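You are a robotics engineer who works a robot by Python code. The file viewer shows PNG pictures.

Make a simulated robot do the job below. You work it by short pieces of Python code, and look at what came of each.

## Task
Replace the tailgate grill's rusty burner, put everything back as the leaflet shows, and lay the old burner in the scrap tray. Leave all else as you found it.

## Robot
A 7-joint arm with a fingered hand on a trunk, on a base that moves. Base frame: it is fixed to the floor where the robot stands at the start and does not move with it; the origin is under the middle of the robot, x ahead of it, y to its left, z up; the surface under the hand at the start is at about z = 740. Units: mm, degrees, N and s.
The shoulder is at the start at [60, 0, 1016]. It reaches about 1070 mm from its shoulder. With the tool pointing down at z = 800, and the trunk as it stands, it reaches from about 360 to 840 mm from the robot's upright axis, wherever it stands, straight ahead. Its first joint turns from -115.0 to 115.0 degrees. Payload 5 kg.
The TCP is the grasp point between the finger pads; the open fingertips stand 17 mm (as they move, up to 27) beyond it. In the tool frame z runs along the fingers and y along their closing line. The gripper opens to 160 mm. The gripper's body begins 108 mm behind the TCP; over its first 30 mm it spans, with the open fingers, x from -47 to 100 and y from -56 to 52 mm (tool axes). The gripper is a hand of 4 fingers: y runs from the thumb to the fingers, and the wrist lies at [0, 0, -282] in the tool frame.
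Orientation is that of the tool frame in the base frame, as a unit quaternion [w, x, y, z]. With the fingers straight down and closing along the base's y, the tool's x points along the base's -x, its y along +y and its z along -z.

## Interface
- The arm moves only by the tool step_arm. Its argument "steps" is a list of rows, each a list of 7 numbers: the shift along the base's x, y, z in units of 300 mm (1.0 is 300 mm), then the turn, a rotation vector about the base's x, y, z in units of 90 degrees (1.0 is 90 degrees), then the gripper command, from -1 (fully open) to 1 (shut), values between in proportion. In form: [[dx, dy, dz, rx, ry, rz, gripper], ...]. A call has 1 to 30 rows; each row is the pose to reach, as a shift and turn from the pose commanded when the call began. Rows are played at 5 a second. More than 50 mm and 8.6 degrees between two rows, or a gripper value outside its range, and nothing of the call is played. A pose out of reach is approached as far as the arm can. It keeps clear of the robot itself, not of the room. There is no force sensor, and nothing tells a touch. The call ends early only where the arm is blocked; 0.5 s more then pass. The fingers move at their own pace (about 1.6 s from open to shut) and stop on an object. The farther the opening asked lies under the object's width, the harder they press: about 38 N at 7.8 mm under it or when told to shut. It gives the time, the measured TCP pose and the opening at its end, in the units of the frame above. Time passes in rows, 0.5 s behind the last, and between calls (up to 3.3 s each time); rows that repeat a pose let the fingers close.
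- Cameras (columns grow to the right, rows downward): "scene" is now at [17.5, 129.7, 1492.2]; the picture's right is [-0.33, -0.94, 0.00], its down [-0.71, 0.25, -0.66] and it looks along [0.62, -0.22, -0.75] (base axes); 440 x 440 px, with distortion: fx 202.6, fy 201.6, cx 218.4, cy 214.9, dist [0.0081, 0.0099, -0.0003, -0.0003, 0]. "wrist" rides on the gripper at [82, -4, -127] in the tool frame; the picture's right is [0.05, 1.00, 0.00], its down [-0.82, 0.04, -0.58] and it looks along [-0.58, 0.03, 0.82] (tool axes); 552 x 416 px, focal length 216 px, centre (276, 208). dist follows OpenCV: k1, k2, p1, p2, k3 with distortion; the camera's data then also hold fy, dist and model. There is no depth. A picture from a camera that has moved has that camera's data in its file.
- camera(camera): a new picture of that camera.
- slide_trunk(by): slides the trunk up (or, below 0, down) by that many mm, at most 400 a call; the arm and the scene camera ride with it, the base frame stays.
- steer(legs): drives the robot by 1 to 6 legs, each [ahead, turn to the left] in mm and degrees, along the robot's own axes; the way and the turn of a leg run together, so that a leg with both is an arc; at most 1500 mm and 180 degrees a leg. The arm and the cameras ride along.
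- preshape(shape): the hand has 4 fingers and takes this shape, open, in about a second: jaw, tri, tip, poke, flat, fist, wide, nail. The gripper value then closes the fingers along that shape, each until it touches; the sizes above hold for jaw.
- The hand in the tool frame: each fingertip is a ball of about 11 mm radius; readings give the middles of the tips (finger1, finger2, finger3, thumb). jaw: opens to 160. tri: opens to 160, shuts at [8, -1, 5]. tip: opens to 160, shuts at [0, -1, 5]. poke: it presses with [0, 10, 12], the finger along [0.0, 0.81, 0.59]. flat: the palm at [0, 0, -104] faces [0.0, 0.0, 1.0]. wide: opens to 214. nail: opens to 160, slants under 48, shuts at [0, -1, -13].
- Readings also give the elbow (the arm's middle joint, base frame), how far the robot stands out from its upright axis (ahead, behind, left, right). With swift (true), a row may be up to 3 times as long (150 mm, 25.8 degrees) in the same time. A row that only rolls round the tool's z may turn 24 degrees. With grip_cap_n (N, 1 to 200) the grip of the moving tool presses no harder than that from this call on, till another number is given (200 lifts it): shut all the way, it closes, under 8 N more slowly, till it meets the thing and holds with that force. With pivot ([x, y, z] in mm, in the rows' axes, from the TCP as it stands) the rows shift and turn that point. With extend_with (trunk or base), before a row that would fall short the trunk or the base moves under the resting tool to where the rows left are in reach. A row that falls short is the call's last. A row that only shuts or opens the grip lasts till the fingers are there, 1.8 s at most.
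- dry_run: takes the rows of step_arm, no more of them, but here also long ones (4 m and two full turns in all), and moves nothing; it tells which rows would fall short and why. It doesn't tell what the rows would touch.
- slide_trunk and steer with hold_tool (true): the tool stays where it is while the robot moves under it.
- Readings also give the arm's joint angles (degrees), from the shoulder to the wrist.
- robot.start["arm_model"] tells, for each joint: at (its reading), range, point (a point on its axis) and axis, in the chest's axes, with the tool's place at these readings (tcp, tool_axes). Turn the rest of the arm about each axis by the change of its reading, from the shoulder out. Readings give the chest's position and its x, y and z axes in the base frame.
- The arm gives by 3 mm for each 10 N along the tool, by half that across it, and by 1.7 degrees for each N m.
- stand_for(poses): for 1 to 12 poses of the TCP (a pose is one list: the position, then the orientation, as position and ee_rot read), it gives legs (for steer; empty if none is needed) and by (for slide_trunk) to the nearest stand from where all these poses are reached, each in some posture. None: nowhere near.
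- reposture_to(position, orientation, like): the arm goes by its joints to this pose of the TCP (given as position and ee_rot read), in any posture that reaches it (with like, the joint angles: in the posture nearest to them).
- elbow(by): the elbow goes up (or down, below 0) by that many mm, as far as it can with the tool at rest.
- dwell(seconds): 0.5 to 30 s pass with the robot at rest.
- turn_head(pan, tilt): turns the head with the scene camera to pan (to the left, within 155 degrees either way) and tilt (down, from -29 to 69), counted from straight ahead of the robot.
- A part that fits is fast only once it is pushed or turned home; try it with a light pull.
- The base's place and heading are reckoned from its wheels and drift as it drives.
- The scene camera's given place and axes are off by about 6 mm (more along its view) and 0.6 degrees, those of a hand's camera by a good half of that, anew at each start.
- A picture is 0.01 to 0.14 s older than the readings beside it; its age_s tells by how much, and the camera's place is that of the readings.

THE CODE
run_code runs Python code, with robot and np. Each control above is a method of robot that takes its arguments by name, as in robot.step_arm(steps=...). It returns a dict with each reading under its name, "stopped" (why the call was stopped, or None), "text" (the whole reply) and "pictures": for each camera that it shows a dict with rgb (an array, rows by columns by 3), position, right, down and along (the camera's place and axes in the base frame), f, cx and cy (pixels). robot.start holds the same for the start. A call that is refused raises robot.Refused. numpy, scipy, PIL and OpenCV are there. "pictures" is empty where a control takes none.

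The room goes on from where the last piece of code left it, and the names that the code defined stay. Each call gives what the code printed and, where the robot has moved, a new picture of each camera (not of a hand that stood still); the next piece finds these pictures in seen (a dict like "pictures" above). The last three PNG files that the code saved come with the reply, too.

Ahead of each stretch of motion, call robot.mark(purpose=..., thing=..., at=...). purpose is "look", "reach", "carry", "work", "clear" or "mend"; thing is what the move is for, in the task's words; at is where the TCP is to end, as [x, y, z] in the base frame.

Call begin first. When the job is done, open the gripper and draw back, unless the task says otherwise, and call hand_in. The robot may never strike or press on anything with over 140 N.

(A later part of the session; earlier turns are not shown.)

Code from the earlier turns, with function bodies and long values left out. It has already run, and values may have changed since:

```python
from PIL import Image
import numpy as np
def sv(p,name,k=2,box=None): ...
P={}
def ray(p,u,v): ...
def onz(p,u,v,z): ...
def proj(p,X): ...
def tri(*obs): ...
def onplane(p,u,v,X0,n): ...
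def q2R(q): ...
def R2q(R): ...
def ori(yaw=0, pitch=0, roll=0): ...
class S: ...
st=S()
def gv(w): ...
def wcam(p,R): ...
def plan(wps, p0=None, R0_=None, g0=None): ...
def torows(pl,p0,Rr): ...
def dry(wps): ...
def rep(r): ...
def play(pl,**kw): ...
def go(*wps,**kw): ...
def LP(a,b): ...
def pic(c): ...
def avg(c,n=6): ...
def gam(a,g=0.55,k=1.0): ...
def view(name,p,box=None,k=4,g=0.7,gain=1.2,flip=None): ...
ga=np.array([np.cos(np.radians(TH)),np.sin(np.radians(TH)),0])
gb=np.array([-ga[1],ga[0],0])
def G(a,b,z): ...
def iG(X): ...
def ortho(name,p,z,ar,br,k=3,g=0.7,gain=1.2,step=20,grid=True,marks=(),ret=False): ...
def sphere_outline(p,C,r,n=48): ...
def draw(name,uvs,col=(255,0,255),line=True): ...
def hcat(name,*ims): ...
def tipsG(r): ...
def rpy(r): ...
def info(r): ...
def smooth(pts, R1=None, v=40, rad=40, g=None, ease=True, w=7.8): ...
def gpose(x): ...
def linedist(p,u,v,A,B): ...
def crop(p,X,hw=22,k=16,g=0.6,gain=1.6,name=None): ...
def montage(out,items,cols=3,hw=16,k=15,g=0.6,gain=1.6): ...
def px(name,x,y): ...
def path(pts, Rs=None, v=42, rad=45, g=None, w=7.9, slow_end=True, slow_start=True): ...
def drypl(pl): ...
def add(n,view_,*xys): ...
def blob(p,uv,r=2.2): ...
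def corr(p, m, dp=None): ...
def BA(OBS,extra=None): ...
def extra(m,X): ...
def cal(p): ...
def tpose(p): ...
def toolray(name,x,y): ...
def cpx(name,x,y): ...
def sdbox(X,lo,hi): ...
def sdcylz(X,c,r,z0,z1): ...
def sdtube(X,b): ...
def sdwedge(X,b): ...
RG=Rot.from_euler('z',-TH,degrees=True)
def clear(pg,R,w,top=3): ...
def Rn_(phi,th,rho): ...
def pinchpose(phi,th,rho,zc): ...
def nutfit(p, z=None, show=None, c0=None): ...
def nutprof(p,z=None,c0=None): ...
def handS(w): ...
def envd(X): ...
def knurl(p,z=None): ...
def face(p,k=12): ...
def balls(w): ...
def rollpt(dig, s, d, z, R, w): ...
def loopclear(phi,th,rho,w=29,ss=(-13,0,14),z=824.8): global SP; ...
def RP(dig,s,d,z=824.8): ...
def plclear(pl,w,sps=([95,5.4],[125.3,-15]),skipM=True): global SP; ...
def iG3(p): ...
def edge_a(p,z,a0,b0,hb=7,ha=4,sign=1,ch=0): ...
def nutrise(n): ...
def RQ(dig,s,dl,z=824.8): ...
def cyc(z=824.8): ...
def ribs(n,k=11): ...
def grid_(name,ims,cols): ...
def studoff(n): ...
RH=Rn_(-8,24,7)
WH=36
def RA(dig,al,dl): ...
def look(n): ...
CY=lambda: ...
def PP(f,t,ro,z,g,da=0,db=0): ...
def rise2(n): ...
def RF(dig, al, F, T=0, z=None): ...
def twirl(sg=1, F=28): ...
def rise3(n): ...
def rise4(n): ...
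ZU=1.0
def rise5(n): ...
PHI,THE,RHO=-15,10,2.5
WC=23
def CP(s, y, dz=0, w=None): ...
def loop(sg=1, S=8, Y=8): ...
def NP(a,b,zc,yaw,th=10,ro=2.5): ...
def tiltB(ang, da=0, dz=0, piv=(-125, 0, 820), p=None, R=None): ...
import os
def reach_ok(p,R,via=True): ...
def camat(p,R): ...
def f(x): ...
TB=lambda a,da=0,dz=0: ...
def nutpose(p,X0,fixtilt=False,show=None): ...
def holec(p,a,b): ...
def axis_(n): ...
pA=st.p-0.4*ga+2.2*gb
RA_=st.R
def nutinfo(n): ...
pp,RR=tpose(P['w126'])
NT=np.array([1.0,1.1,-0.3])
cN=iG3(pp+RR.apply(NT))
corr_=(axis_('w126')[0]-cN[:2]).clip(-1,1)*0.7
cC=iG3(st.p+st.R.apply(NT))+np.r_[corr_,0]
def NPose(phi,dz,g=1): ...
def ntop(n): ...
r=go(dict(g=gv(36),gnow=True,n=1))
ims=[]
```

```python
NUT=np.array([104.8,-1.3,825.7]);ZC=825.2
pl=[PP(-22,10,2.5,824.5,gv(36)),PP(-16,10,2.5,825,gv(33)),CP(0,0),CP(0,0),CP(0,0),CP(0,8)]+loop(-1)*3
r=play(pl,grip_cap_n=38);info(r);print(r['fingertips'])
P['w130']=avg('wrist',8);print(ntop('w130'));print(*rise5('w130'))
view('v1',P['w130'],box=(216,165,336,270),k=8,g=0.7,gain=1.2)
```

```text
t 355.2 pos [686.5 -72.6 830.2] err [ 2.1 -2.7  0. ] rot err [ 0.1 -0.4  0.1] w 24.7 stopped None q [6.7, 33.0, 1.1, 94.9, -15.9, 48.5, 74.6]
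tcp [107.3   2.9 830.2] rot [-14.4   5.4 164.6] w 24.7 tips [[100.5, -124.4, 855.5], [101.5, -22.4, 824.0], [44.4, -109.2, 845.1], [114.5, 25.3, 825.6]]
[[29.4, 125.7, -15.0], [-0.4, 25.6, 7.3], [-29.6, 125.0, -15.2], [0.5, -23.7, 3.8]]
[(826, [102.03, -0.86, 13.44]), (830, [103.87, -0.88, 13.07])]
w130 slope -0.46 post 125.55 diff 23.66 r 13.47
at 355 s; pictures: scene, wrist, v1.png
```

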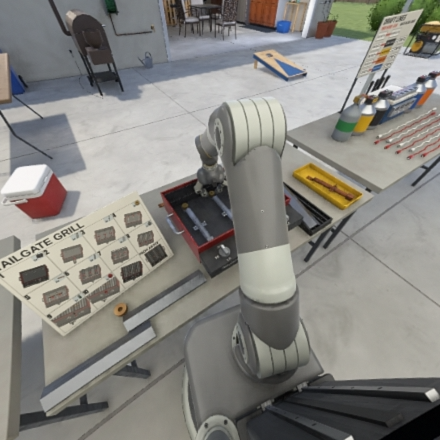

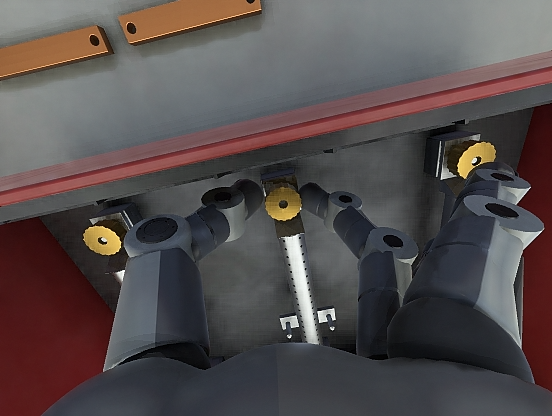

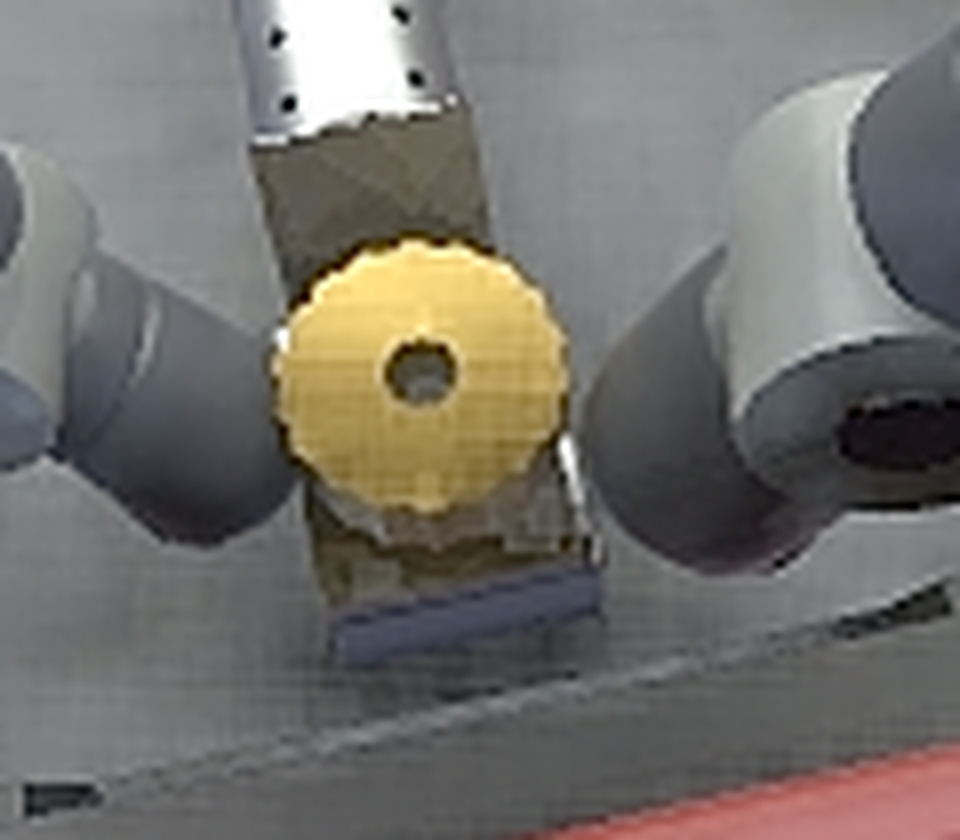

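```python
def loop(sg=1,S=8.5,Yf=10,Yt=8):
    L=[(S,Yf),(S,1),(S,-Yt),(0,-Yt),(-S,-Yt),(-S,1),(-S,Yf),(0,Yf)]
    return [CP(sg*s,y) for s,y in L]
ZC=824.8;l1=loop(-1)*4
ZC=824.3;l2=loop(-1)*4
r=play((l1+l2)[:60]);info(r);print(r['fingertips'])
P['w131']=avg('wrist',8);print(ntop('w131'));print(*rise5('w131'));print(*studoff('w131'))
view('v1',P['w131'],box=(216,165,336,270),k=8,g=0.7,gain=1.2)
```

```text
t 368.2 pos [682.7 -82.  831.2] err [-1.3  3.9  1.9] rot err [ 0.4 -0.1  0.3] w 24.8 stopped None q [8.4, 33.0, 1.6, 95.0, -15.4, 48.7, 72.7]
tcp [101.4  -5.3 831.2] rot [-14.2   4.9 164.9] w 24.8 tips [[95.2, -132.8, 855.7], [97.0, -27.2, 825.7], [39.0, -117.8, 845.6], [108.7, 22.1, 825.7]]
[[29.4, 125.7, -15.0], [0.2, 22.0, 6.4], [-29.6, 125.0, -15.2], [-0.6, -28.6, 4.4]]
[(826, [103.85, -1.89, 13.36]), (830, [105.54, -2.17, 13.0])]
w131 slope -0.42 post 121.05 diff 17.33 r 13.39
w131 stud off [ 1.6 -0.1] slope [ 0.4 -0.1] depth 3.7 r 13.39 camz 971.2
at 368 s; pictures: scene, wrist, v1.png
```

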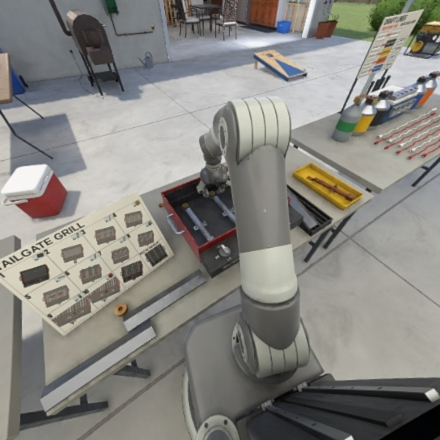

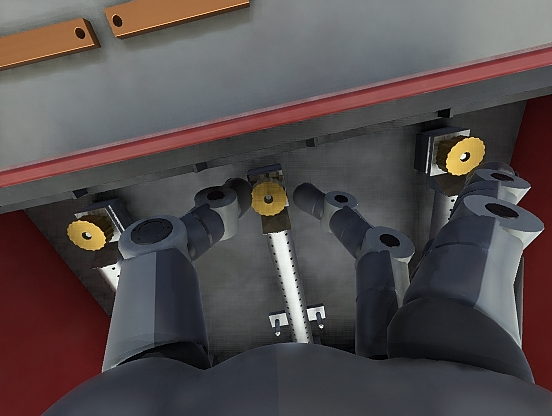

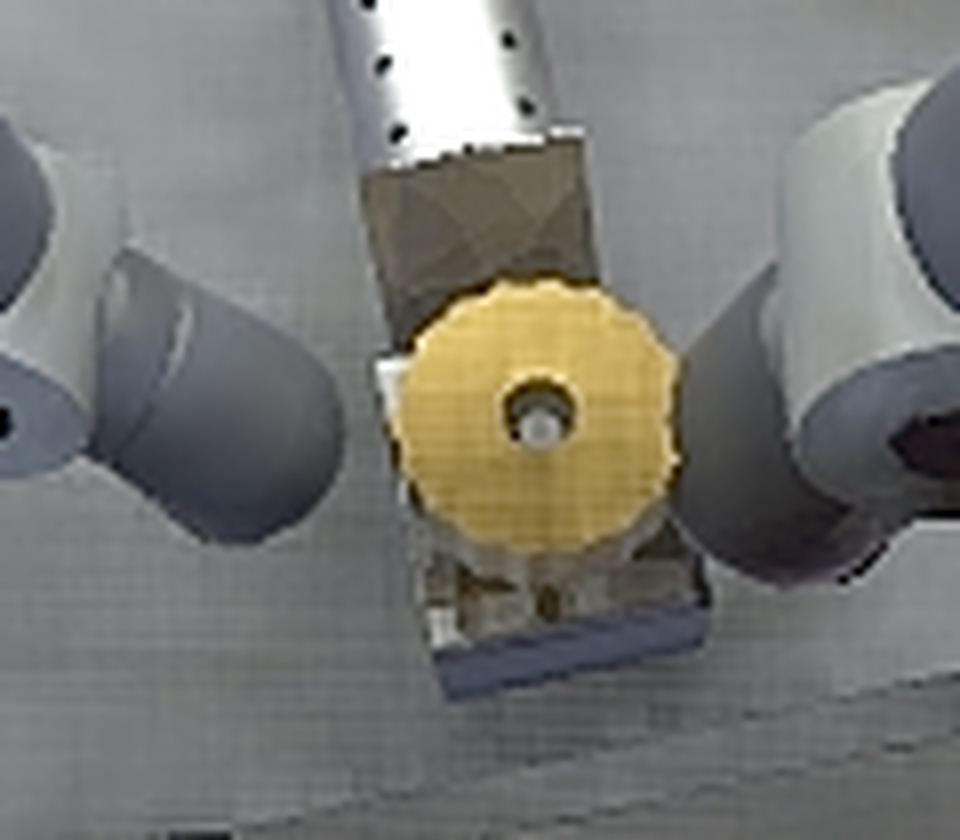

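```python
print(st.p, iG3(st.p), st.g, PHI,THE,RHO,ZC,WC, NUT)
```

```text
[684.  -85.9 829.3] [101.7  -9.5 829.3] 0.7125 -15 10 2.5 824.3 23 [104.8  -1.3 825.7]
at 368 s; pictures: none, as the robot has not moved
```

```python
print(RH.as_quat(),WH)
look('w132')
view('a',P['w132'],None,2) if False else None
```

```text
[1.  0.1 0.2 0. ] 36
w132 centre 103.73 -1.84 r 13.39 amp 0.11 phase 0.8 depth 3.7
(name, p, box=None, k=4, g=0.7, gain=1.2, flip=None)
at 368 s; pictures: none, as the robot has not moved
```

```python
print(ZU)
view('a',P['w132'],None,2)
view('b',P['w132'],(196,90,356,250),6)
```

```text
1.0
at 368 s; pictures: a.png, b.png
```

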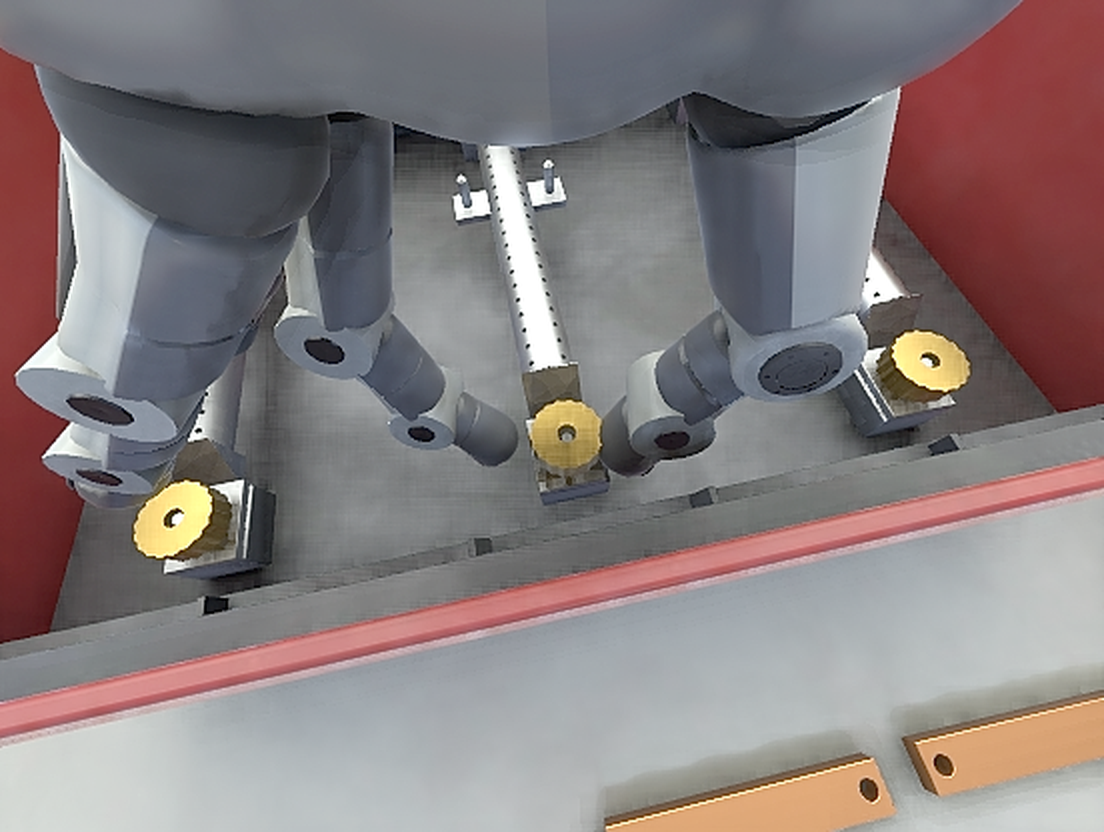

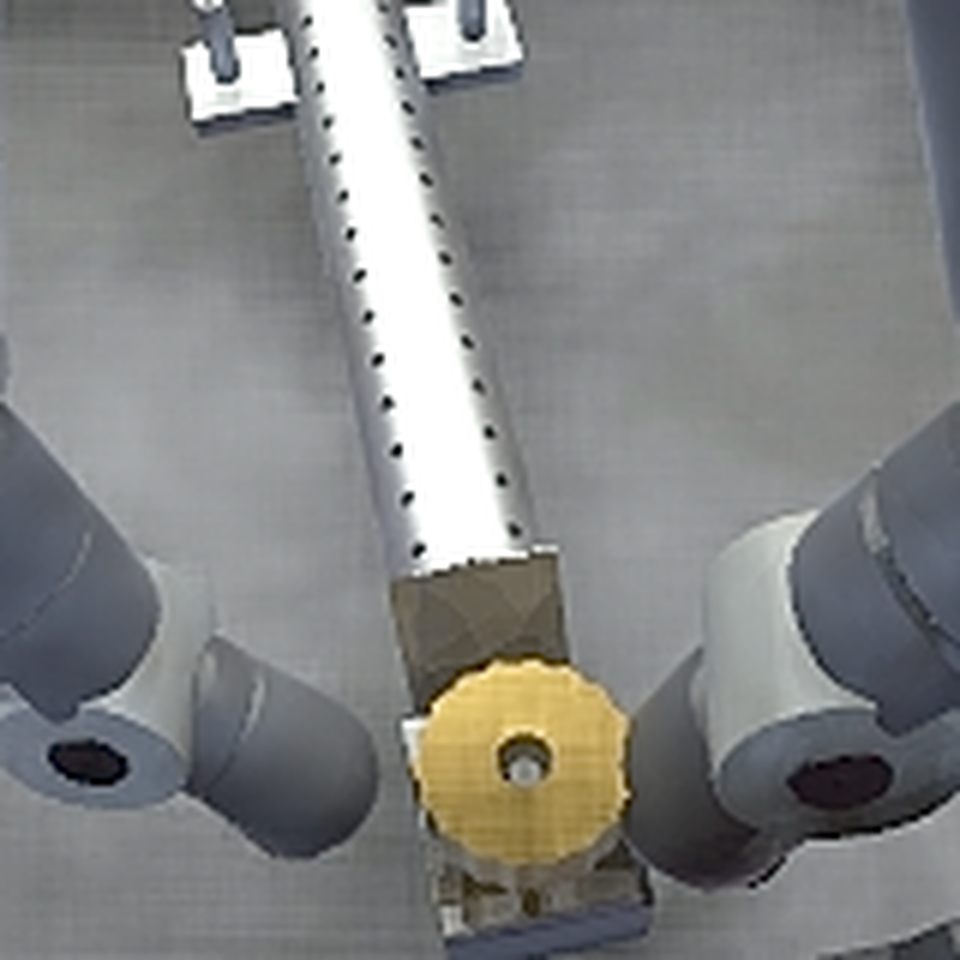

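```python
robot.mark(purpose='work',thing='thumb nut',at=G(*NUT).tolist())
pl=loop(-1)[4:]+loop(-1)*3+loop(-1)[:2]
r=play(pl);info(r);look('w133')
pl=loop(-1)[2:]+loop(-1)*3
r=play(pl);info(r);look('w134')
view('b',P['w134'],(196,90,356,250),6)
```

```text
t 374.8 pos [676.8 -76.2 830.8] err [1.1 0.6 1.5] rot err [ 0.1 -0.2  0.2] w 23.6 stopped None q [7.9, 32.1, 1.8, 96.5, -16.0, 47.8, 74.5]
tcp [ 97.    1.7 830.8] rot [-14.3   5.4 164.7] w 23.6 tips [[90.5, -125.6, 856.1], [92.7, -18.8, 825.7], [34.4, -110.5, 845.8], [103.8, 25.2, 826.1]]
w133 centre 103.81 -0.89 r 13.23 amp 0.12 phase 14.0 depth 3.0
t 381.3 pos [684.8 -70.1 830.3] err [ 0.4 -2.2  1. ] rot err [ 0.1 -0.4  0.1] w 23.6 stopped None q [6.7, 33.0, 1.3, 95.1, -16.1, 48.2, 74.9]
tcp [106.2   5.7 830.3] rot [-14.4   5.4 164.6] w 23.6 tips [[99.4, -121.6, 855.6], [100.6, -20.1, 824.4], [43.4, -106.3, 845.2], [113.1, 27.8, 825.4]]
w134 centre 103.86 -1.20 r 13.24 amp 0.13 phase 6.3 depth 2.8
at 381 s; pictures: scene, wrist, b.png
```

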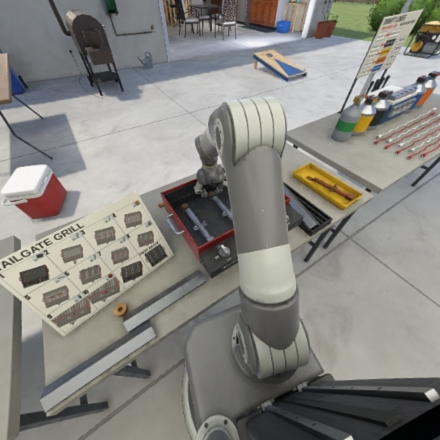

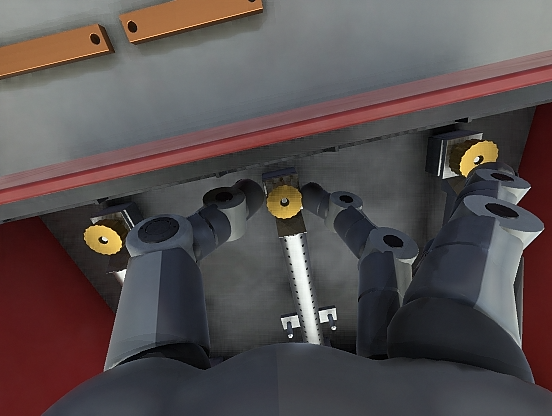

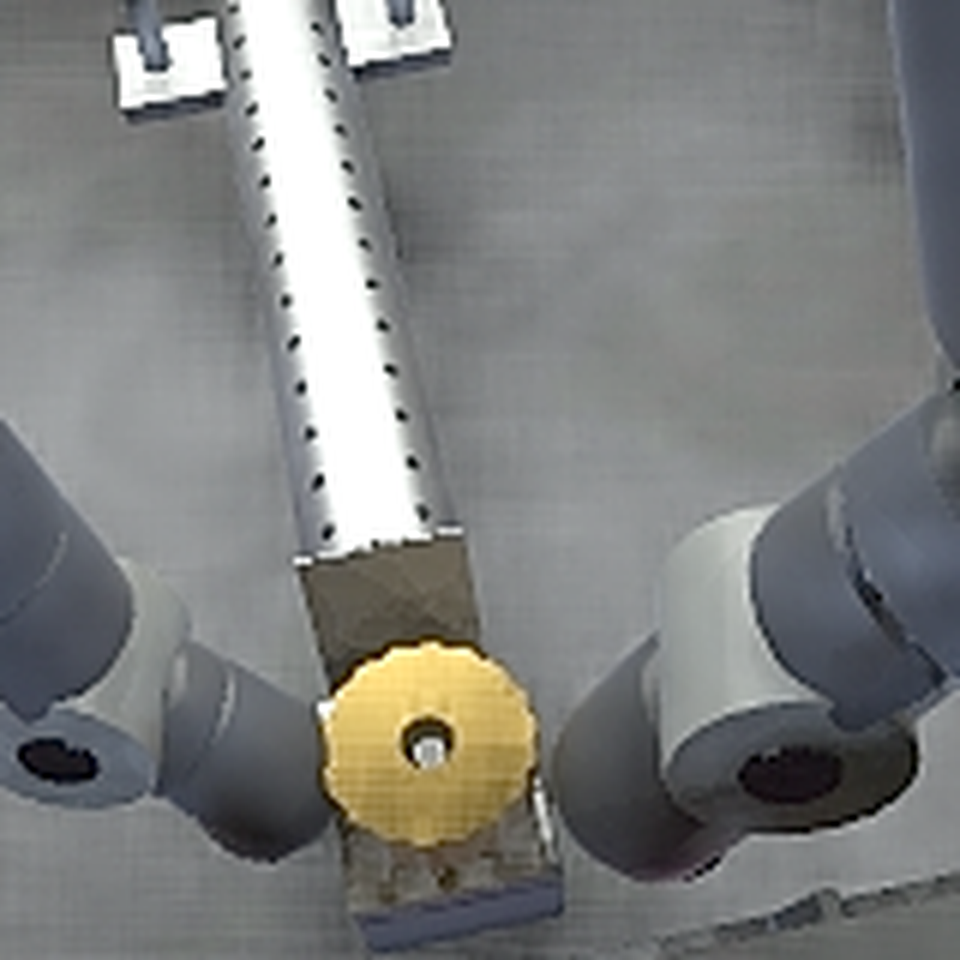

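```python
for z in (824.3,823.3,822.5):
    ZC=z;print(z,plclear(loop(-1),WC+4,sps=([125.3,-15],)))
ZC=823.3
```

```text
824.3 [(-3.4, 'plateM', 't0', 4, 125.3), (-2.4, 'wedgeM', 'f0', 0, 125.3), (-1.9, 'postM', 'fn', 7, 125.3), (-1.6, 'plateM', 'f0', 0, 125.3), (-1.3, 'postM', 't0', 4, 125.3), (1.9, 'lowl', 't1', 6, 125.3), (2.1, 'tubeM', 'f0', 0, 125.3)]
823.3 [(-4.4, 'plateM', 't0', 4, 125.3), (-2.9, 'wedgeM', 'f0', 0, 125.3), (-2.6, 'plateM', 'f0', 0, 125.3), (-2.2, 'postM', 't0', 4, 125.3), (-1.9, 'postM', 'fn', 7, 125.3), (1.9, 'lowl', 't1', 6, 125.3), (1.9, 'tubeM', 'f0', 0, 125.3)]
822.5 [(-5.1, 'plateM', 't0', 4, 125.3), (-3.4, 'plateM', 'f0', 0, 125.3), (-3.3, 'wedgeM', 'f0', 0, 125.3), (-3.0, 'postM', 't0', 4, 125.3), (-2.1, 'postM', 'fn', 0, 125.3), (1.7, 'tubeM', 'f0', 0, 125.3), (1.9, 'lowl', 't1', 6, 125.3)]
at 381 s; pictures: none, as the robot has not moved
```

```python
ZC=823.8
pl=loop(-1)*3+loop(-1)[:4]
r=play(pl);info(r);look('w135')
pl=loop(-1)[4:]+loop(-1)*3
r=play(pl);info(r);look('w136')
view('b',P['w136'],(196,90,356,250),6)
```

```text
t 387.4 pos [683.8 -81.6 829.5] err [-0.2  4.3  0.7] rot err [ 0.4 -0.1  0.3] w 24.8 stopped None q [8.2, 33.3, 1.5, 94.6, -15.5, 48.8, 72.8]
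tcp [102.5  -5.2 829.5] rot [-14.2   4.9 164.9] w 24.8 tips [[96.3, -132.7, 854.0], [98.2, -26.9, 824.2], [40.2, -117.6, 843.9], [110.5, 22.6, 823.2]]
w135 centre 102.98 -1.47 r 13.23 amp 0.13 phase 4.7 depth 2.7
t 393.5 pos [685.4 -69.6 828.3] err [ 1.  -1.7 -0.5] rot err [ 0.1 -0.5  0.1] w 24.2 stopped None q [6.2, 33.1, 0.8, 95.2, -15.7, 47.9, 74.9]
tcp [106.9   6.1 828.3] rot [-14.6   5.5 164.6] w 24.2 tips [[100.1, -121.2, 853.7], [100.9, -20.3, 821.3], [44.0, -106.0, 843.2], [113.2, 28.6, 823.4]]
w136 centre 105.36 -1.24 r 13.20 amp 0.14 phase 2.2 depth 2.2
at 393 s; pictures: scene, wrist, b.png
```

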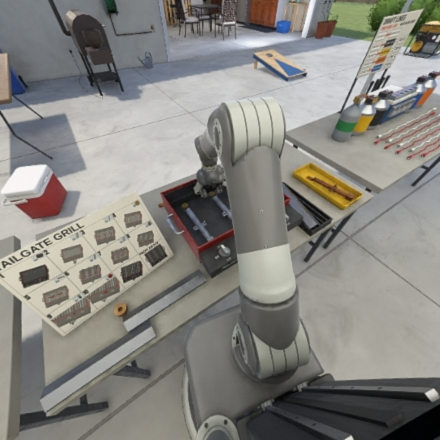

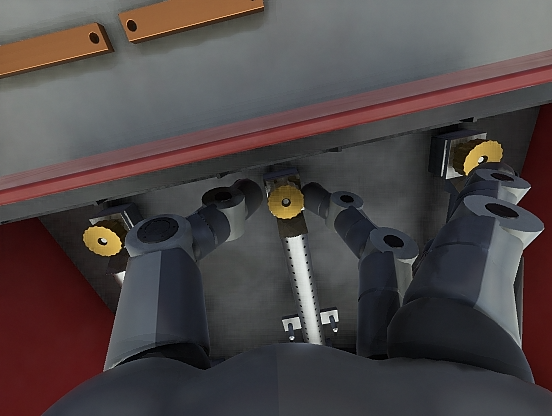

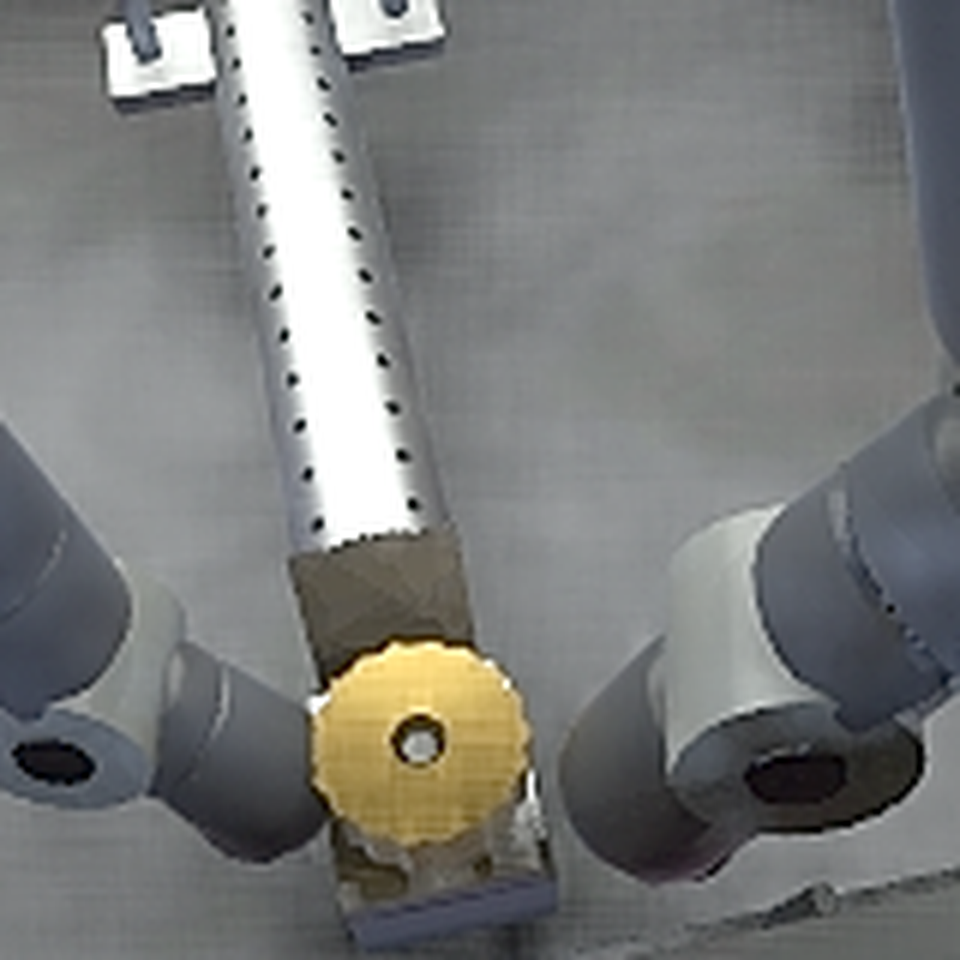

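```python
r=play(loop(-1)*3);info(r);look('w137')
r=play(loop(-1)*2);info(r);look('w138')
view('b',P['w138'],(196,90,356,250),6)
```

```text
t 398.8 pos [684.9 -69.4 830.3] err [ 0.5 -1.5  1.5] rot err [-0.1 -0.3  0.2] w 23.5 stopped None q [6.2, 33.0, 0.8, 95.1, -15.8, 48.1, 74.9]
tcp [106.5   6.4 830.3] rot [-14.4   5.6 164.7] w 23.5 tips [[99.9, -120.9, 855.9], [100.5, -20.0, 823.3], [43.8, -105.8, 845.5], [112.9, 28.3, 825.1]]
w137 centre 104.27 -1.10 r 13.09 amp 0.15 phase 8.4 depth 1.7
t 402.5 pos [684.5 -69.9 830.8] err [ 0.1 -2.   2. ] rot err [ 0.2 -0.4  0.2] w 23.9 stopped None q [6.5, 33.0, 1.2, 95.1, -16.1, 48.2, 75.0]
tcp [106.    6.  830.8] rot [-14.5   5.3 164.7] w 23.9 tips [[99.4, -121.4, 855.9], [100.3, -20.8, 824.0], [43.4, -106.2, 845.5], [112.4, 27.9, 825.7]]
w138 centre 104.24 -1.36 r 13.09 amp 0.14 phase 3.6 depth 2.1
at 402 s; pictures: scene, wrist, b.png
```

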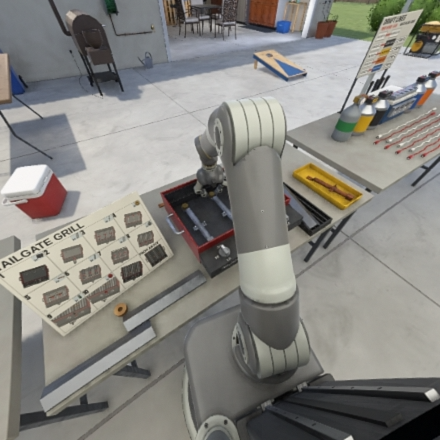

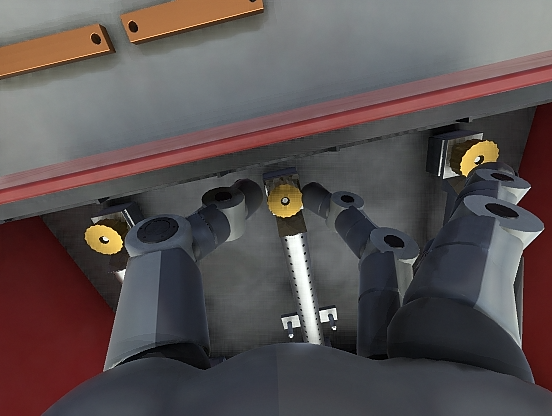

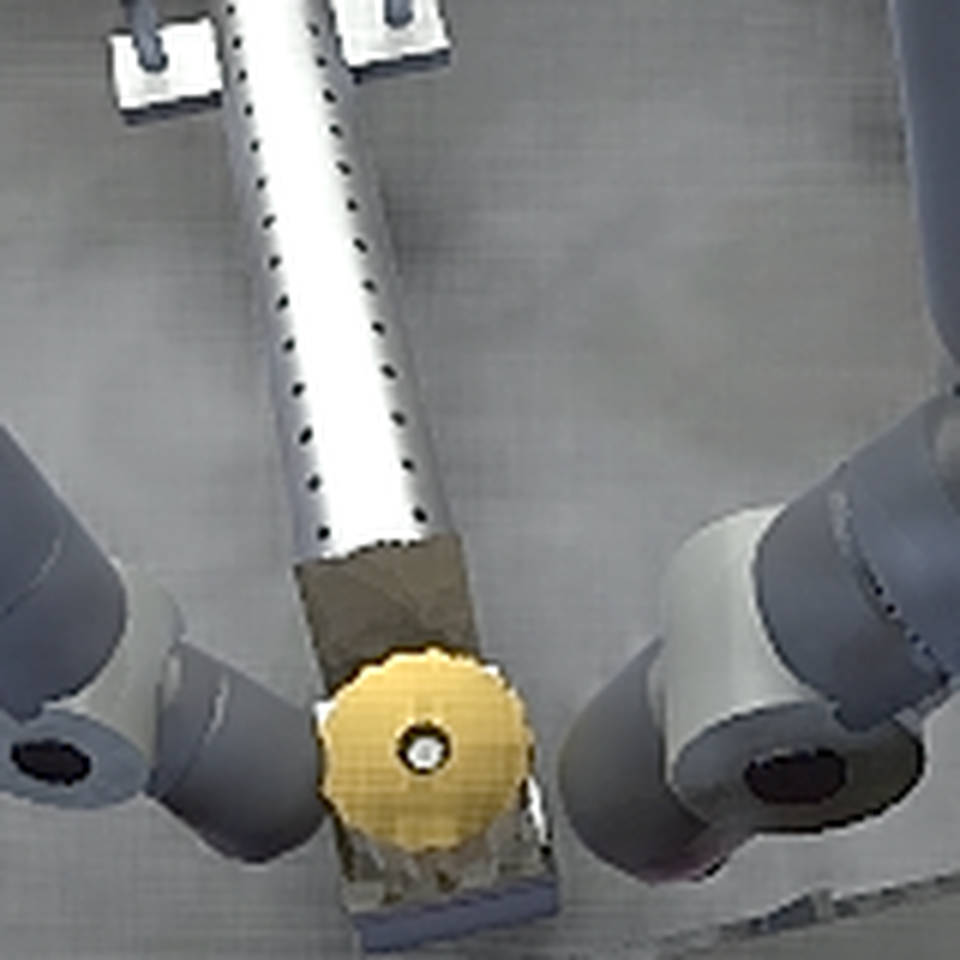

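```python
for i in range(40,139):
    n='w%d'%i
    if n not in P: continue
    tp,tR=tpose(P[n])[:2]
    g3=iG3(tp)
    if np.linalg.norm(g3[:2]-NUT[:2])<30 and g3[2]<860:
        try:
            e=(RG*tR).as_matrix()
            phi=np.degrees(np.arctan2(e[1,0],e[0,0]))
            print(n,g3.round(1),'phi %.1f'%phi,knurl(P[n]),studoff(n)[5])
        except Exception as ex: print(n,ex)
```

```text
w57 [106.1   0.3 856.6] phi -26.2 centre 104.75 -1.42 r 13.10 amp 0.11 phase 9.0 depth -0.8
w58 [106.2  -1.4 827.6] phi -26.2 centre 106.08 -1.27 r 13.15 amp 0.16 phase 9.8 depth 1.5
w59 [106.4  -1.4 827.1] phi -26.1 centre 105.74 -1.05 r 13.11 amp 0.14 phase 9.1 depth 1.8
w60 [104.1  -1.7 826.3] phi -2.0 centre 103.87 -1.15 r 12.99 amp 0.14 phase 12.0 depth 2.1
w61 [104.6  -4.7 827.8] phi -1.7 centre 105.05 -2.81 r 13.14 amp 0.16 phase 11.8 depth 2.1
w62 [116.7   3.6 827.6] phi -7.0 centre 104.87 -0.64 r 13.09 amp 0.11 phase 13.1 depth 1.8
w63 [ 87.7  -2.9 831.8] phi -8.3 centre 105.04 -0.76 r 13.16 amp 0.19 phase 4.0 depth 2.1
w64 [118.3   1.8 826.8] phi -8.5 centre 104.61 -1.34 r 13.18 amp 0.13 phase 9.6 depth 1.3
w65 [108.  -13.1 834.7] phi -8.4 centre 104.60 -1.53 r 13.16 amp 0.15 phase 11.6 depth 2.5
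w66 [106.  -12.  834.1] phi -8.4 centre 103.91 -2.33 r 13.14 amp 0.17 phase 18.2 depth 1.9
w67 [103.8  -9.6 833.2] phi -8.4 centre 105.12 -1.84 r 13.13 amp 0.16 phase 13.2 depth 2.1
w68 [119.2   4.9 825.2] phi -8.4 centre 105.01 -1.71 r 13.20 amp 0.14 phase 11.7 depth 1.9
w69 [105.3  -0.9 826.1] phi -11.3 centre 104.88 -1.84 r 13.20 amp 0.14 phase 9.4 depth 2.3
w70 [105.2  -0.3 827.6] phi -11.3 centre 104.97 -0.91 r 13.27 amp 0.14 phase 9.6 depth 1.9
w71 [104.7  -0.  826.3] phi -3.7 centre 104.92 -0.48 r 13.09 amp 0.13 phase 14.4 depth 2.2
w72 [104.9  -3.  826.2] phi -3.7 centre 104.82 -1.82 r 13.07 amp 0.16 phase 14.4 depth 2.3
w73 [ 98.6  14.1 827.8] phi -5.1 centre 104.65 0.23 r 13.13 amp 0.18 phase 0.0 depth 1.9
w74 [102.3  10.5 827.6] phi -5.1 centre 105.29 -1.71 r 13.12 amp 0.18 phase 14.3 depth 1.8
w75 [103.    9.5 828.1] phi -5.2 centre 104.77 -1.29 r 13.16 amp 0.16 phase 17.9 depth 2.0
w76 [105.    7.9 827.5] phi -5.1 centre 104.98 -2.20 r 13.20 amp 0.14 phase 5.2 depth 1.9
w77 [120.9   6.6 826.5] phi -4.9 centre 103.37 -1.94 r 13.33 amp 0.18 phase 19.2 depth 2.8
w78 [123.6   6.7 825.7] phi -4.9 centre 104.95 -1.79 r 13.21 amp 0.15 phase 17.3 depth 3.1
w79 [121.8   6.5 828.8] phi -4.9 centre 103.92 -2.89 r 13.32 amp 0.18 phase 8.7 depth 3.3
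w80 [106.1  -1.5 828.2] phi -15.0 centre 103.56 -0.15 r 13.17 amp 0.16 phase 8.7 depth 2.7
w81 [106.1  -1.6 827.8] phi -15.0 centre 103.22 -0.38 r 13.07 amp 0.15 phase 8.4 depth 2.9
w82 [106.   -2.  830.5] phi -15.1 centre 101.89 -0.98 r 13.04 amp 0.06 phase 9.4 depth 2.9
w83 [122.7   5.8 830.5] phi -4.7 centre 104.70 -2.50 r 13.36 amp 0.17 phase 6.3 depth 2.8
w84 [123.9   6.4 829.2] phi -4.6 centre 104.88 -2.03 r 13.32 amp 0.17 phase 7.0 depth 3.0
w85 [106.7  -2.5 829.7] phi -25.7 centre 102.88 -0.95 r 13.37 amp 0.20 phase 6.5 depth 3.1
w86 [105.7  -2.4 827.9] phi -25.5 centre 102.39 -1.44 r 13.20 amp 0.18 phase 5.5 depth 3.2
w87 [107.6  -2.2 828.6] phi -7.5 centre 104.57 -1.93 r 13.23 amp 0.17 phase 0.7 depth 3.4
w88 [124.4   6.9 827.5] phi -4.9 centre 103.63 -1.99 r 13.53 amp 0.20 phase 6.4 depth 3.8
w89 [122.2   6.2 829.1] phi -4.9 centre 103.86 -2.66 r 13.52 amp 0.15 phase 12.0 depth -1.7
w90 [105.1  -2.6 831.2] phi -25.3 centre 101.95 -0.75 r 13.39 amp 0.18 phase 12.0 depth 3.7
w91 [104.7  -2.1 830.2] phi -25.2 centre 101.92 -0.74 r 13.31 amp 0.14 phase 12.2 depth 3.4
w92 [106.3  -1.3 832.1] phi -7.5 centre 102.68 -1.26 r 13.43 amp 0.13 phase 9.4 depth 4.8
w93 [107.2   3.6 831.4] phi -14.4 centre 103.45 -0.01 r 13.38 amp 0.18 phase 4.4 depth 3.8
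w94 [109.8   0.4 831.6] phi -14.6 centre 102.89 -1.88 r 13.40 amp 0.20 phase 12.4 depth 3.8
w95 [112.   -0.2 829.8] phi -14.6 centre 102.75 -0.86 r 13.30 amp 0.19 phase 5.0 depth -0.2
w96 [105.4  -1.5 833.9] phi -14.4 centre 101.54 -1.23 r 13.67 amp 0.15 phase 9.3 depth 0.8
w97 [105.   -2.1 838.4] phi -14.4 centre 104.56 -2.79 r 12.01 amp 0.03 phase 13.6 depth -3.4
w125 [105.3  -2.1 843. ] phi -14.6 centre 106.25 -3.06 r 12.83 amp 0.03 phase 8.3 depth 2.5
w126 [104.3  -1.  833.2] phi -14.4 centre 104.73 -3.35 r 12.95 amp 0.02 phase 13.1 depth -0.2
w127 [103.6  -0.6 827.9] phi -8.6 centre 102.81 -1.52 r 13.35 amp 0.16 phase 17.3 depth 4.2
w128 [103.9  -0.2 828.7] phi -26.7 centre 102.01 -0.69 r 13.45 amp 0.16 phase 0.8 depth 4.1
w129 [105.3  -1.3 827.3] phi -26.6 centre 102.59 -1.47 r 13.54 amp 0.15 phase 0.9 depth 0.2
w130 [107.7   3.5 830.7] phi -14.4 centre 101.89 -0.86 r 13.47 amp 0.17 phase 12.4 depth 3.1
w131 [103.4  -7.2 831.4] phi -14.3 centre 103.72 -1.84 r 13.39 amp 0.11 phase 0.8 depth 3.7
w132 [103.4  -7.2 831.4] phi -14.3 centre 103.73 -1.84 r 13.39 amp 0.11 phase 0.8 depth 3.7
w133 [ 98.3   1.2 830.2] phi -14.4 centre 103.81 -0.89 r 13.23 amp 0.12 phase 14.0 depth 3.0
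w134 [108.1   4.4 830.2] phi -14.4 centre 103.86 -1.20 r 13.24 amp 0.13 phase 6.3 depth 2.8
w135 [103.2  -6.2 830.1] phi -14.3 centre 102.98 -1.47 r 13.23 amp 0.13 phase 4.7 depth 2.7
w136 [109.    5.3 827.9] phi -14.5 centre 105.36 -1.24 r 13.20 amp 0.14 phase 2.2 depth 2.2
w137 [108.5   5.2 829.7] phi -14.3 centre 104.27 -1.10 r 13.09 amp 0.15 phase 8.4 depth 1.7
w138 [107.9   4.9 830.3] phi -14.3 centre 104.24 -1.36 r 13.09 amp 0.14 phase 3.6 depth 2.1
at 402 s; pictures: none, as the robot has not moved
```

```python
for th,ro in ((10,2.5),(14,4),(18,5),(22,6)):
  for rng in ((-7,-17,-27),(-7,-20,-32),(-7,-22,-37)):
    pl=[PP(f,th,ro,823,1) for f in rng]
    print(th,ro,rng,plclear(pl,22)[:5])
```

```text
10 2.5 (-7, -17, -27) [(-1.1, 'plateM', 't0', 2, 95), (0.0, 'postM', 't0', 2, 95), (1.8, 'wedgeM', 'f0', 2, 95), (4.7, 'tab30', 't1', 2, 95), (4.9, 'lowl', 's+30_0', 0, 95)]
10 2.5 (-7, -20, -32) [(-1.8, 'plateM', 't0', 2, 95), (-0.5, 'postM', 't0', 2, 95), (0.1, 'wedgeM', 'f0', 2, 95), (0.3, 'upl', 't2', 2, 95), (1.2, 'tab30', 't1', 2, 95)]
10 2.5 (-7, -22, -37) [(-4.3, 'upl', 't2', 2, 95), (-2.6, 'plateM', 't0', 2, 95), (-2.2, 'tab30', 't1', 2, 95), (-1.5, 'wedgeM', 'f0', 2, 95), (-1.1, 'postM', 't0', 2, 95)]
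14 4 (-7, -17, -27) [(-1.5, 'plateM', 't0', 2, 95), (-0.4, 'postM', 't0', 2, 95), (2.1, 'wedgeM', 'f0', 2, 95), (4.8, 'lowl', 's+30_0', 0, 95), (6.1, 'tubeS-141', 'sn', 0, 125.3)]
14 4 (-7, -20, -32) [(-2.2, 'plateM', 't0', 2, 95), (-1.0, 'postM', 't0', 2, 95), (0.4, 'wedgeM', 'f0', 2, 95), (2.9, 'lowl', 't1', 2, 95), (3.0, 'tab30', 't1', 2, 95)]
14 4 (-7, -22, -37) [(-3.0, 'plateM', 't0', 2, 95), (-1.7, 'postM', 't0', 2, 95), (-1.4, 'upl', 't2', 2, 95), (-1.3, 'wedgeM', 'f0', 2, 95), (-0.6, 'tab30', 't1', 2, 95)]
18 5 (-7, -17, -27) [(-1.7, 'plateM', 't0', 2, 95), (-0.7, 'postM', 't0', 2, 95), (2.3, 'wedgeM', 'f0', 2, 95), (5.3, 'lowl', 's+30_0', 0, 95), (6.0, 'tubeS-141', 'sn', 0, 125.3)]
18 5 (-7, -20, -32) [(-2.5, 'plateM', 't0', 2, 95), (-1.4, 'postM', 't0', 2, 95), (0.6, 'wedgeM', 'f0', 2, 95), (4.0, 'lowl', 't1', 2, 95), (4.7, 'tubeM', 'f0', 2, 95)]
18 5 (-7, -22, -37) [(-3.3, 'plateM', 't0', 2, 95), (-2.0, 'postM', 't0', 2, 95), (-1.0, 'wedgeM', 'f0', 2, 95), (0.7, 'lowl', 't1', 2, 95), (1.2, 'tab30', 't1', 2, 95)]
22 6 (-7, -17, -27) [(-1.9, 'plateM', 't0', 2, 95), (-1.1, 'postM', 't0', 2, 95), (2.5, 'wedgeM', 'f0', 2, 95), (5.9, 'lowl', 's+30_0', 0, 95), (5.9, 'tubeS-141', 'sn', 0, 125.3)]
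22 6 (-7, -20, -32) [(-2.7, 'plateM', 't0', 2, 95), (-1.7, 'postM', 't0', 2, 95), (0.8, 'wedgeM', 'f0', 2, 95), (4.6, 'tubeM', 'f0', 2, 95), (5.2, 'lowl', 't1', 2, 95)]
22 6 (-7, -22, -37) [(-3.6, 'plateM', 't0', 2, 95), (-2.4, 'postM', 't0', 2, 95), (-0.8, 'wedgeM', 'f0', 2, 95), (1.7, 'lowl', 't1', 2, 95), (2.5, 'tubeM', 'f0', 2, 95)]
at 402 s; pictures: none, as the robot has not moved
```

```python
TT,RR_=12,3
pl=[PP(-11,TT,RR_,823.3,gv(28),0.5,2),PP(-7,TT,RR_,823,gv(28)),PP(-7,TT,RR_,823,gv(28)),PP(-7,TT,RR_,823,1),PP(-7,TT,RR_,823,1)]
r=play(pl,grip_cap_n=38);info(r);look('w139')
r=play([PP(f,TT,RR_,823,1) for f in (-11,-15,-17)]);info(r);look('w140')
r=play([PP(f,TT,RR_,823,1) for f in (-21,-25,-27)]);info(r);look('w141')
view('b',P['w141'],(196,90,356,250),6)
```

```text
t 404.2 pos [685.2 -78.9 827.9] err [ 1.1 -0.9 -0. ] rot err [-0.3 -0.   0. ] w 23.9 stopped None q [10.0, 32.3, 3.9, 97.0, -15.3, 44.7, 67.0]
tcp [104.5  -2.9 827.9] rot [-17.8   6.  172.4] w 23.9 tips [[118.1, -120.6, 848.4], [103.7, -21.2, 824.6], [60.2, -114.1, 836.1], [108.0, 20.7, 823.6]]
w139 centre 104.35 -1.79 r 13.15 amp 0.09 phase 4.1 depth 1.2
t 405.1 pos [685.1 -79.  827.4] err [ 1.1 -1.2 -0.5] rot err [-0.  -0.   0.3] w 23.3 stopped None q [6.0, 32.4, -0.1, 96.9, -15.2, 44.8, 77.3]
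tcp [104.4  -3.  827.4] rot [-16.5   6.8 162.8] w 23.3 tips [[105.4, -105.4, 835.0], [100.5, -20.8, 824.1], [48.8, -88.9, 822.5], [111.7, 18.2, 823.1]]
w140 centre 105.22 -0.99 r 13.00 amp 0.09 phase 17.8 depth 1.8
t 406.0 pos [685.  -78.6 827.2] err [ 1.1 -0.9 -0.7] rot err [ 0.1 -0.1  0.3] w 23.0 stopped None q [1.9, 32.8, -4.2, 96.2, -15.3, 45.9, 87.9]
tcp [104.4  -2.6 827.2] rot [-15.3   7.7 152.8] w 23.0 tips [[87.5, -103.6, 834.6], [97.5, -19.5, 823.8], [34.7, -77.4, 822.1], [115.3, 17.0, 823.0]]
w141 centre 103.60 -1.28 r 12.97 amp 0.09 phase 14.5 depth 1.4
at 406 s; pictures: scene, wrist, b.png
```

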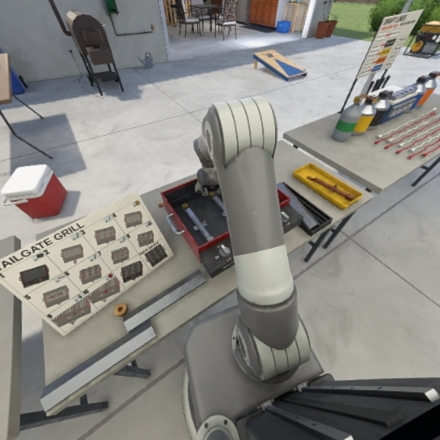

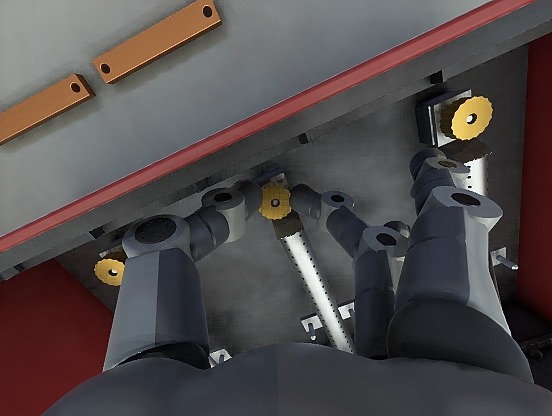

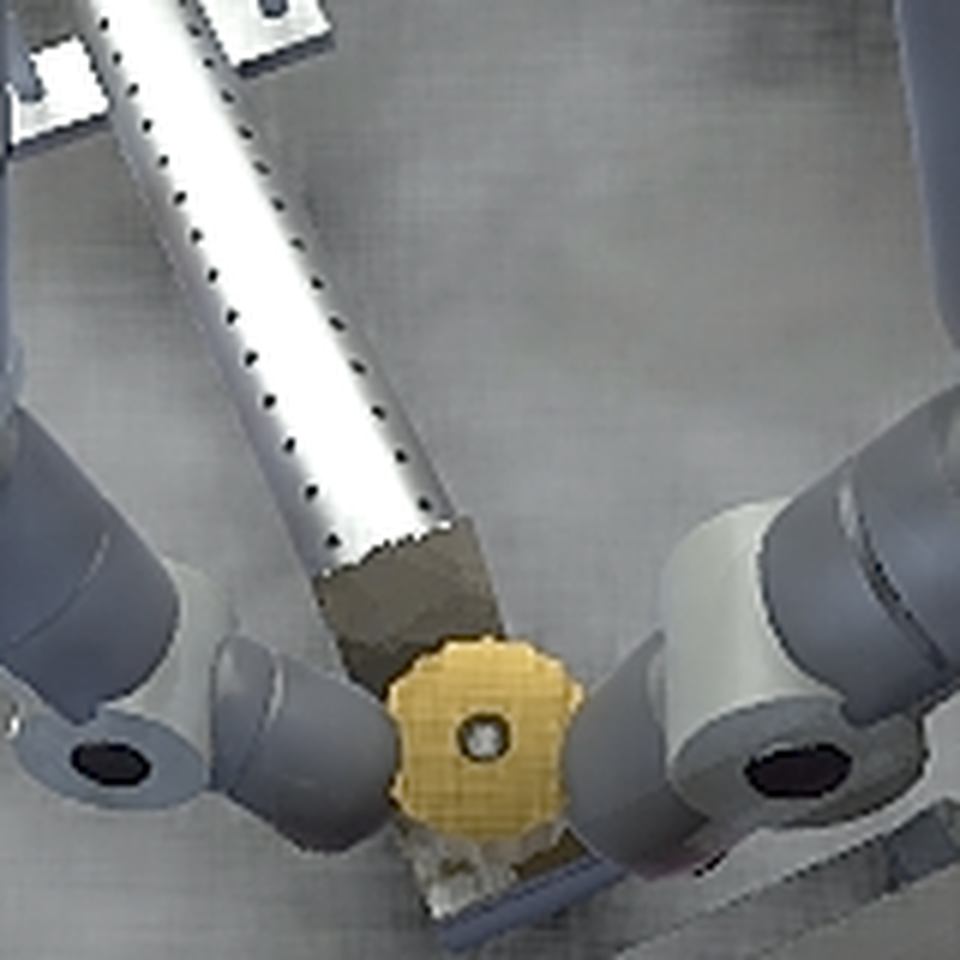

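```python
def restroke(tag,z=822.6):
    pl=[PP(-27,TT,RR_,823,gv(34)),PP(-27,TT,RR_,823,gv(34))]+[PP(f,TT,RR_,z,gv(34)) for f in (-21,-13,-7)]+[PP(-7,TT,RR_,z,gv(34)),PP(-7,TT,RR_,z,1),PP(-7,TT,RR_,z,1),PP(-7,TT,RR_,z,1)]
    r=play(pl);info(r);look(tag+'a')
    r=play([PP(f,TT,RR_,z,1) for f in (-11,-16,-21,-25,-28)]);info(r);look(tag+'b')
restroke('w142')
view('b',P['w142b'],(196,90,356,250),6)
```

```text
t 410.3 pos [685.5 -78.6 825.6] err [ 1.4 -0.6 -1.9] rot err [ 0.1 -0.2  0.2] w 21.7 stopped None q [11.1, 32.4, 5.0, 97.3, -15.6, 44.0, 67.2]
tcp [104.9  -2.7 825.6] rot [-18.2   5.5 172.5] w 21.7 tips [[121.4, -112.1, 838.2], [104.2, -19.4, 820.6], [62.4, -101.9, 825.1], [108.9, 21.9, 821.3]]
w142a centre 105.09 -1.56 r 13.15 amp 0.11 phase 12.8 depth 1.1
t 411.7 pos [685.1 -79.  825.6] err [ 1.2 -1.4 -1.9] rot err [-0.   0.1  0.2] w 21.7 stopped None q [2.1, 33.0, -3.9, 96.1, -16.2, 46.1, 89.4]
tcp [104.4  -3.  825.6] rot [-14.9   8.  151.8] w 21.7 tips [[86.5, -102.3, 833.1], [97.7, -18.3, 820.6], [35.4, -73.7, 820.8], [116.9, 18.6, 821.2]]
w142b centre 105.93 -1.67 r 12.97 amp 0.14 phase 14.4 depth 2.0
at 412 s; pictures: scene, wrist, b.png
```

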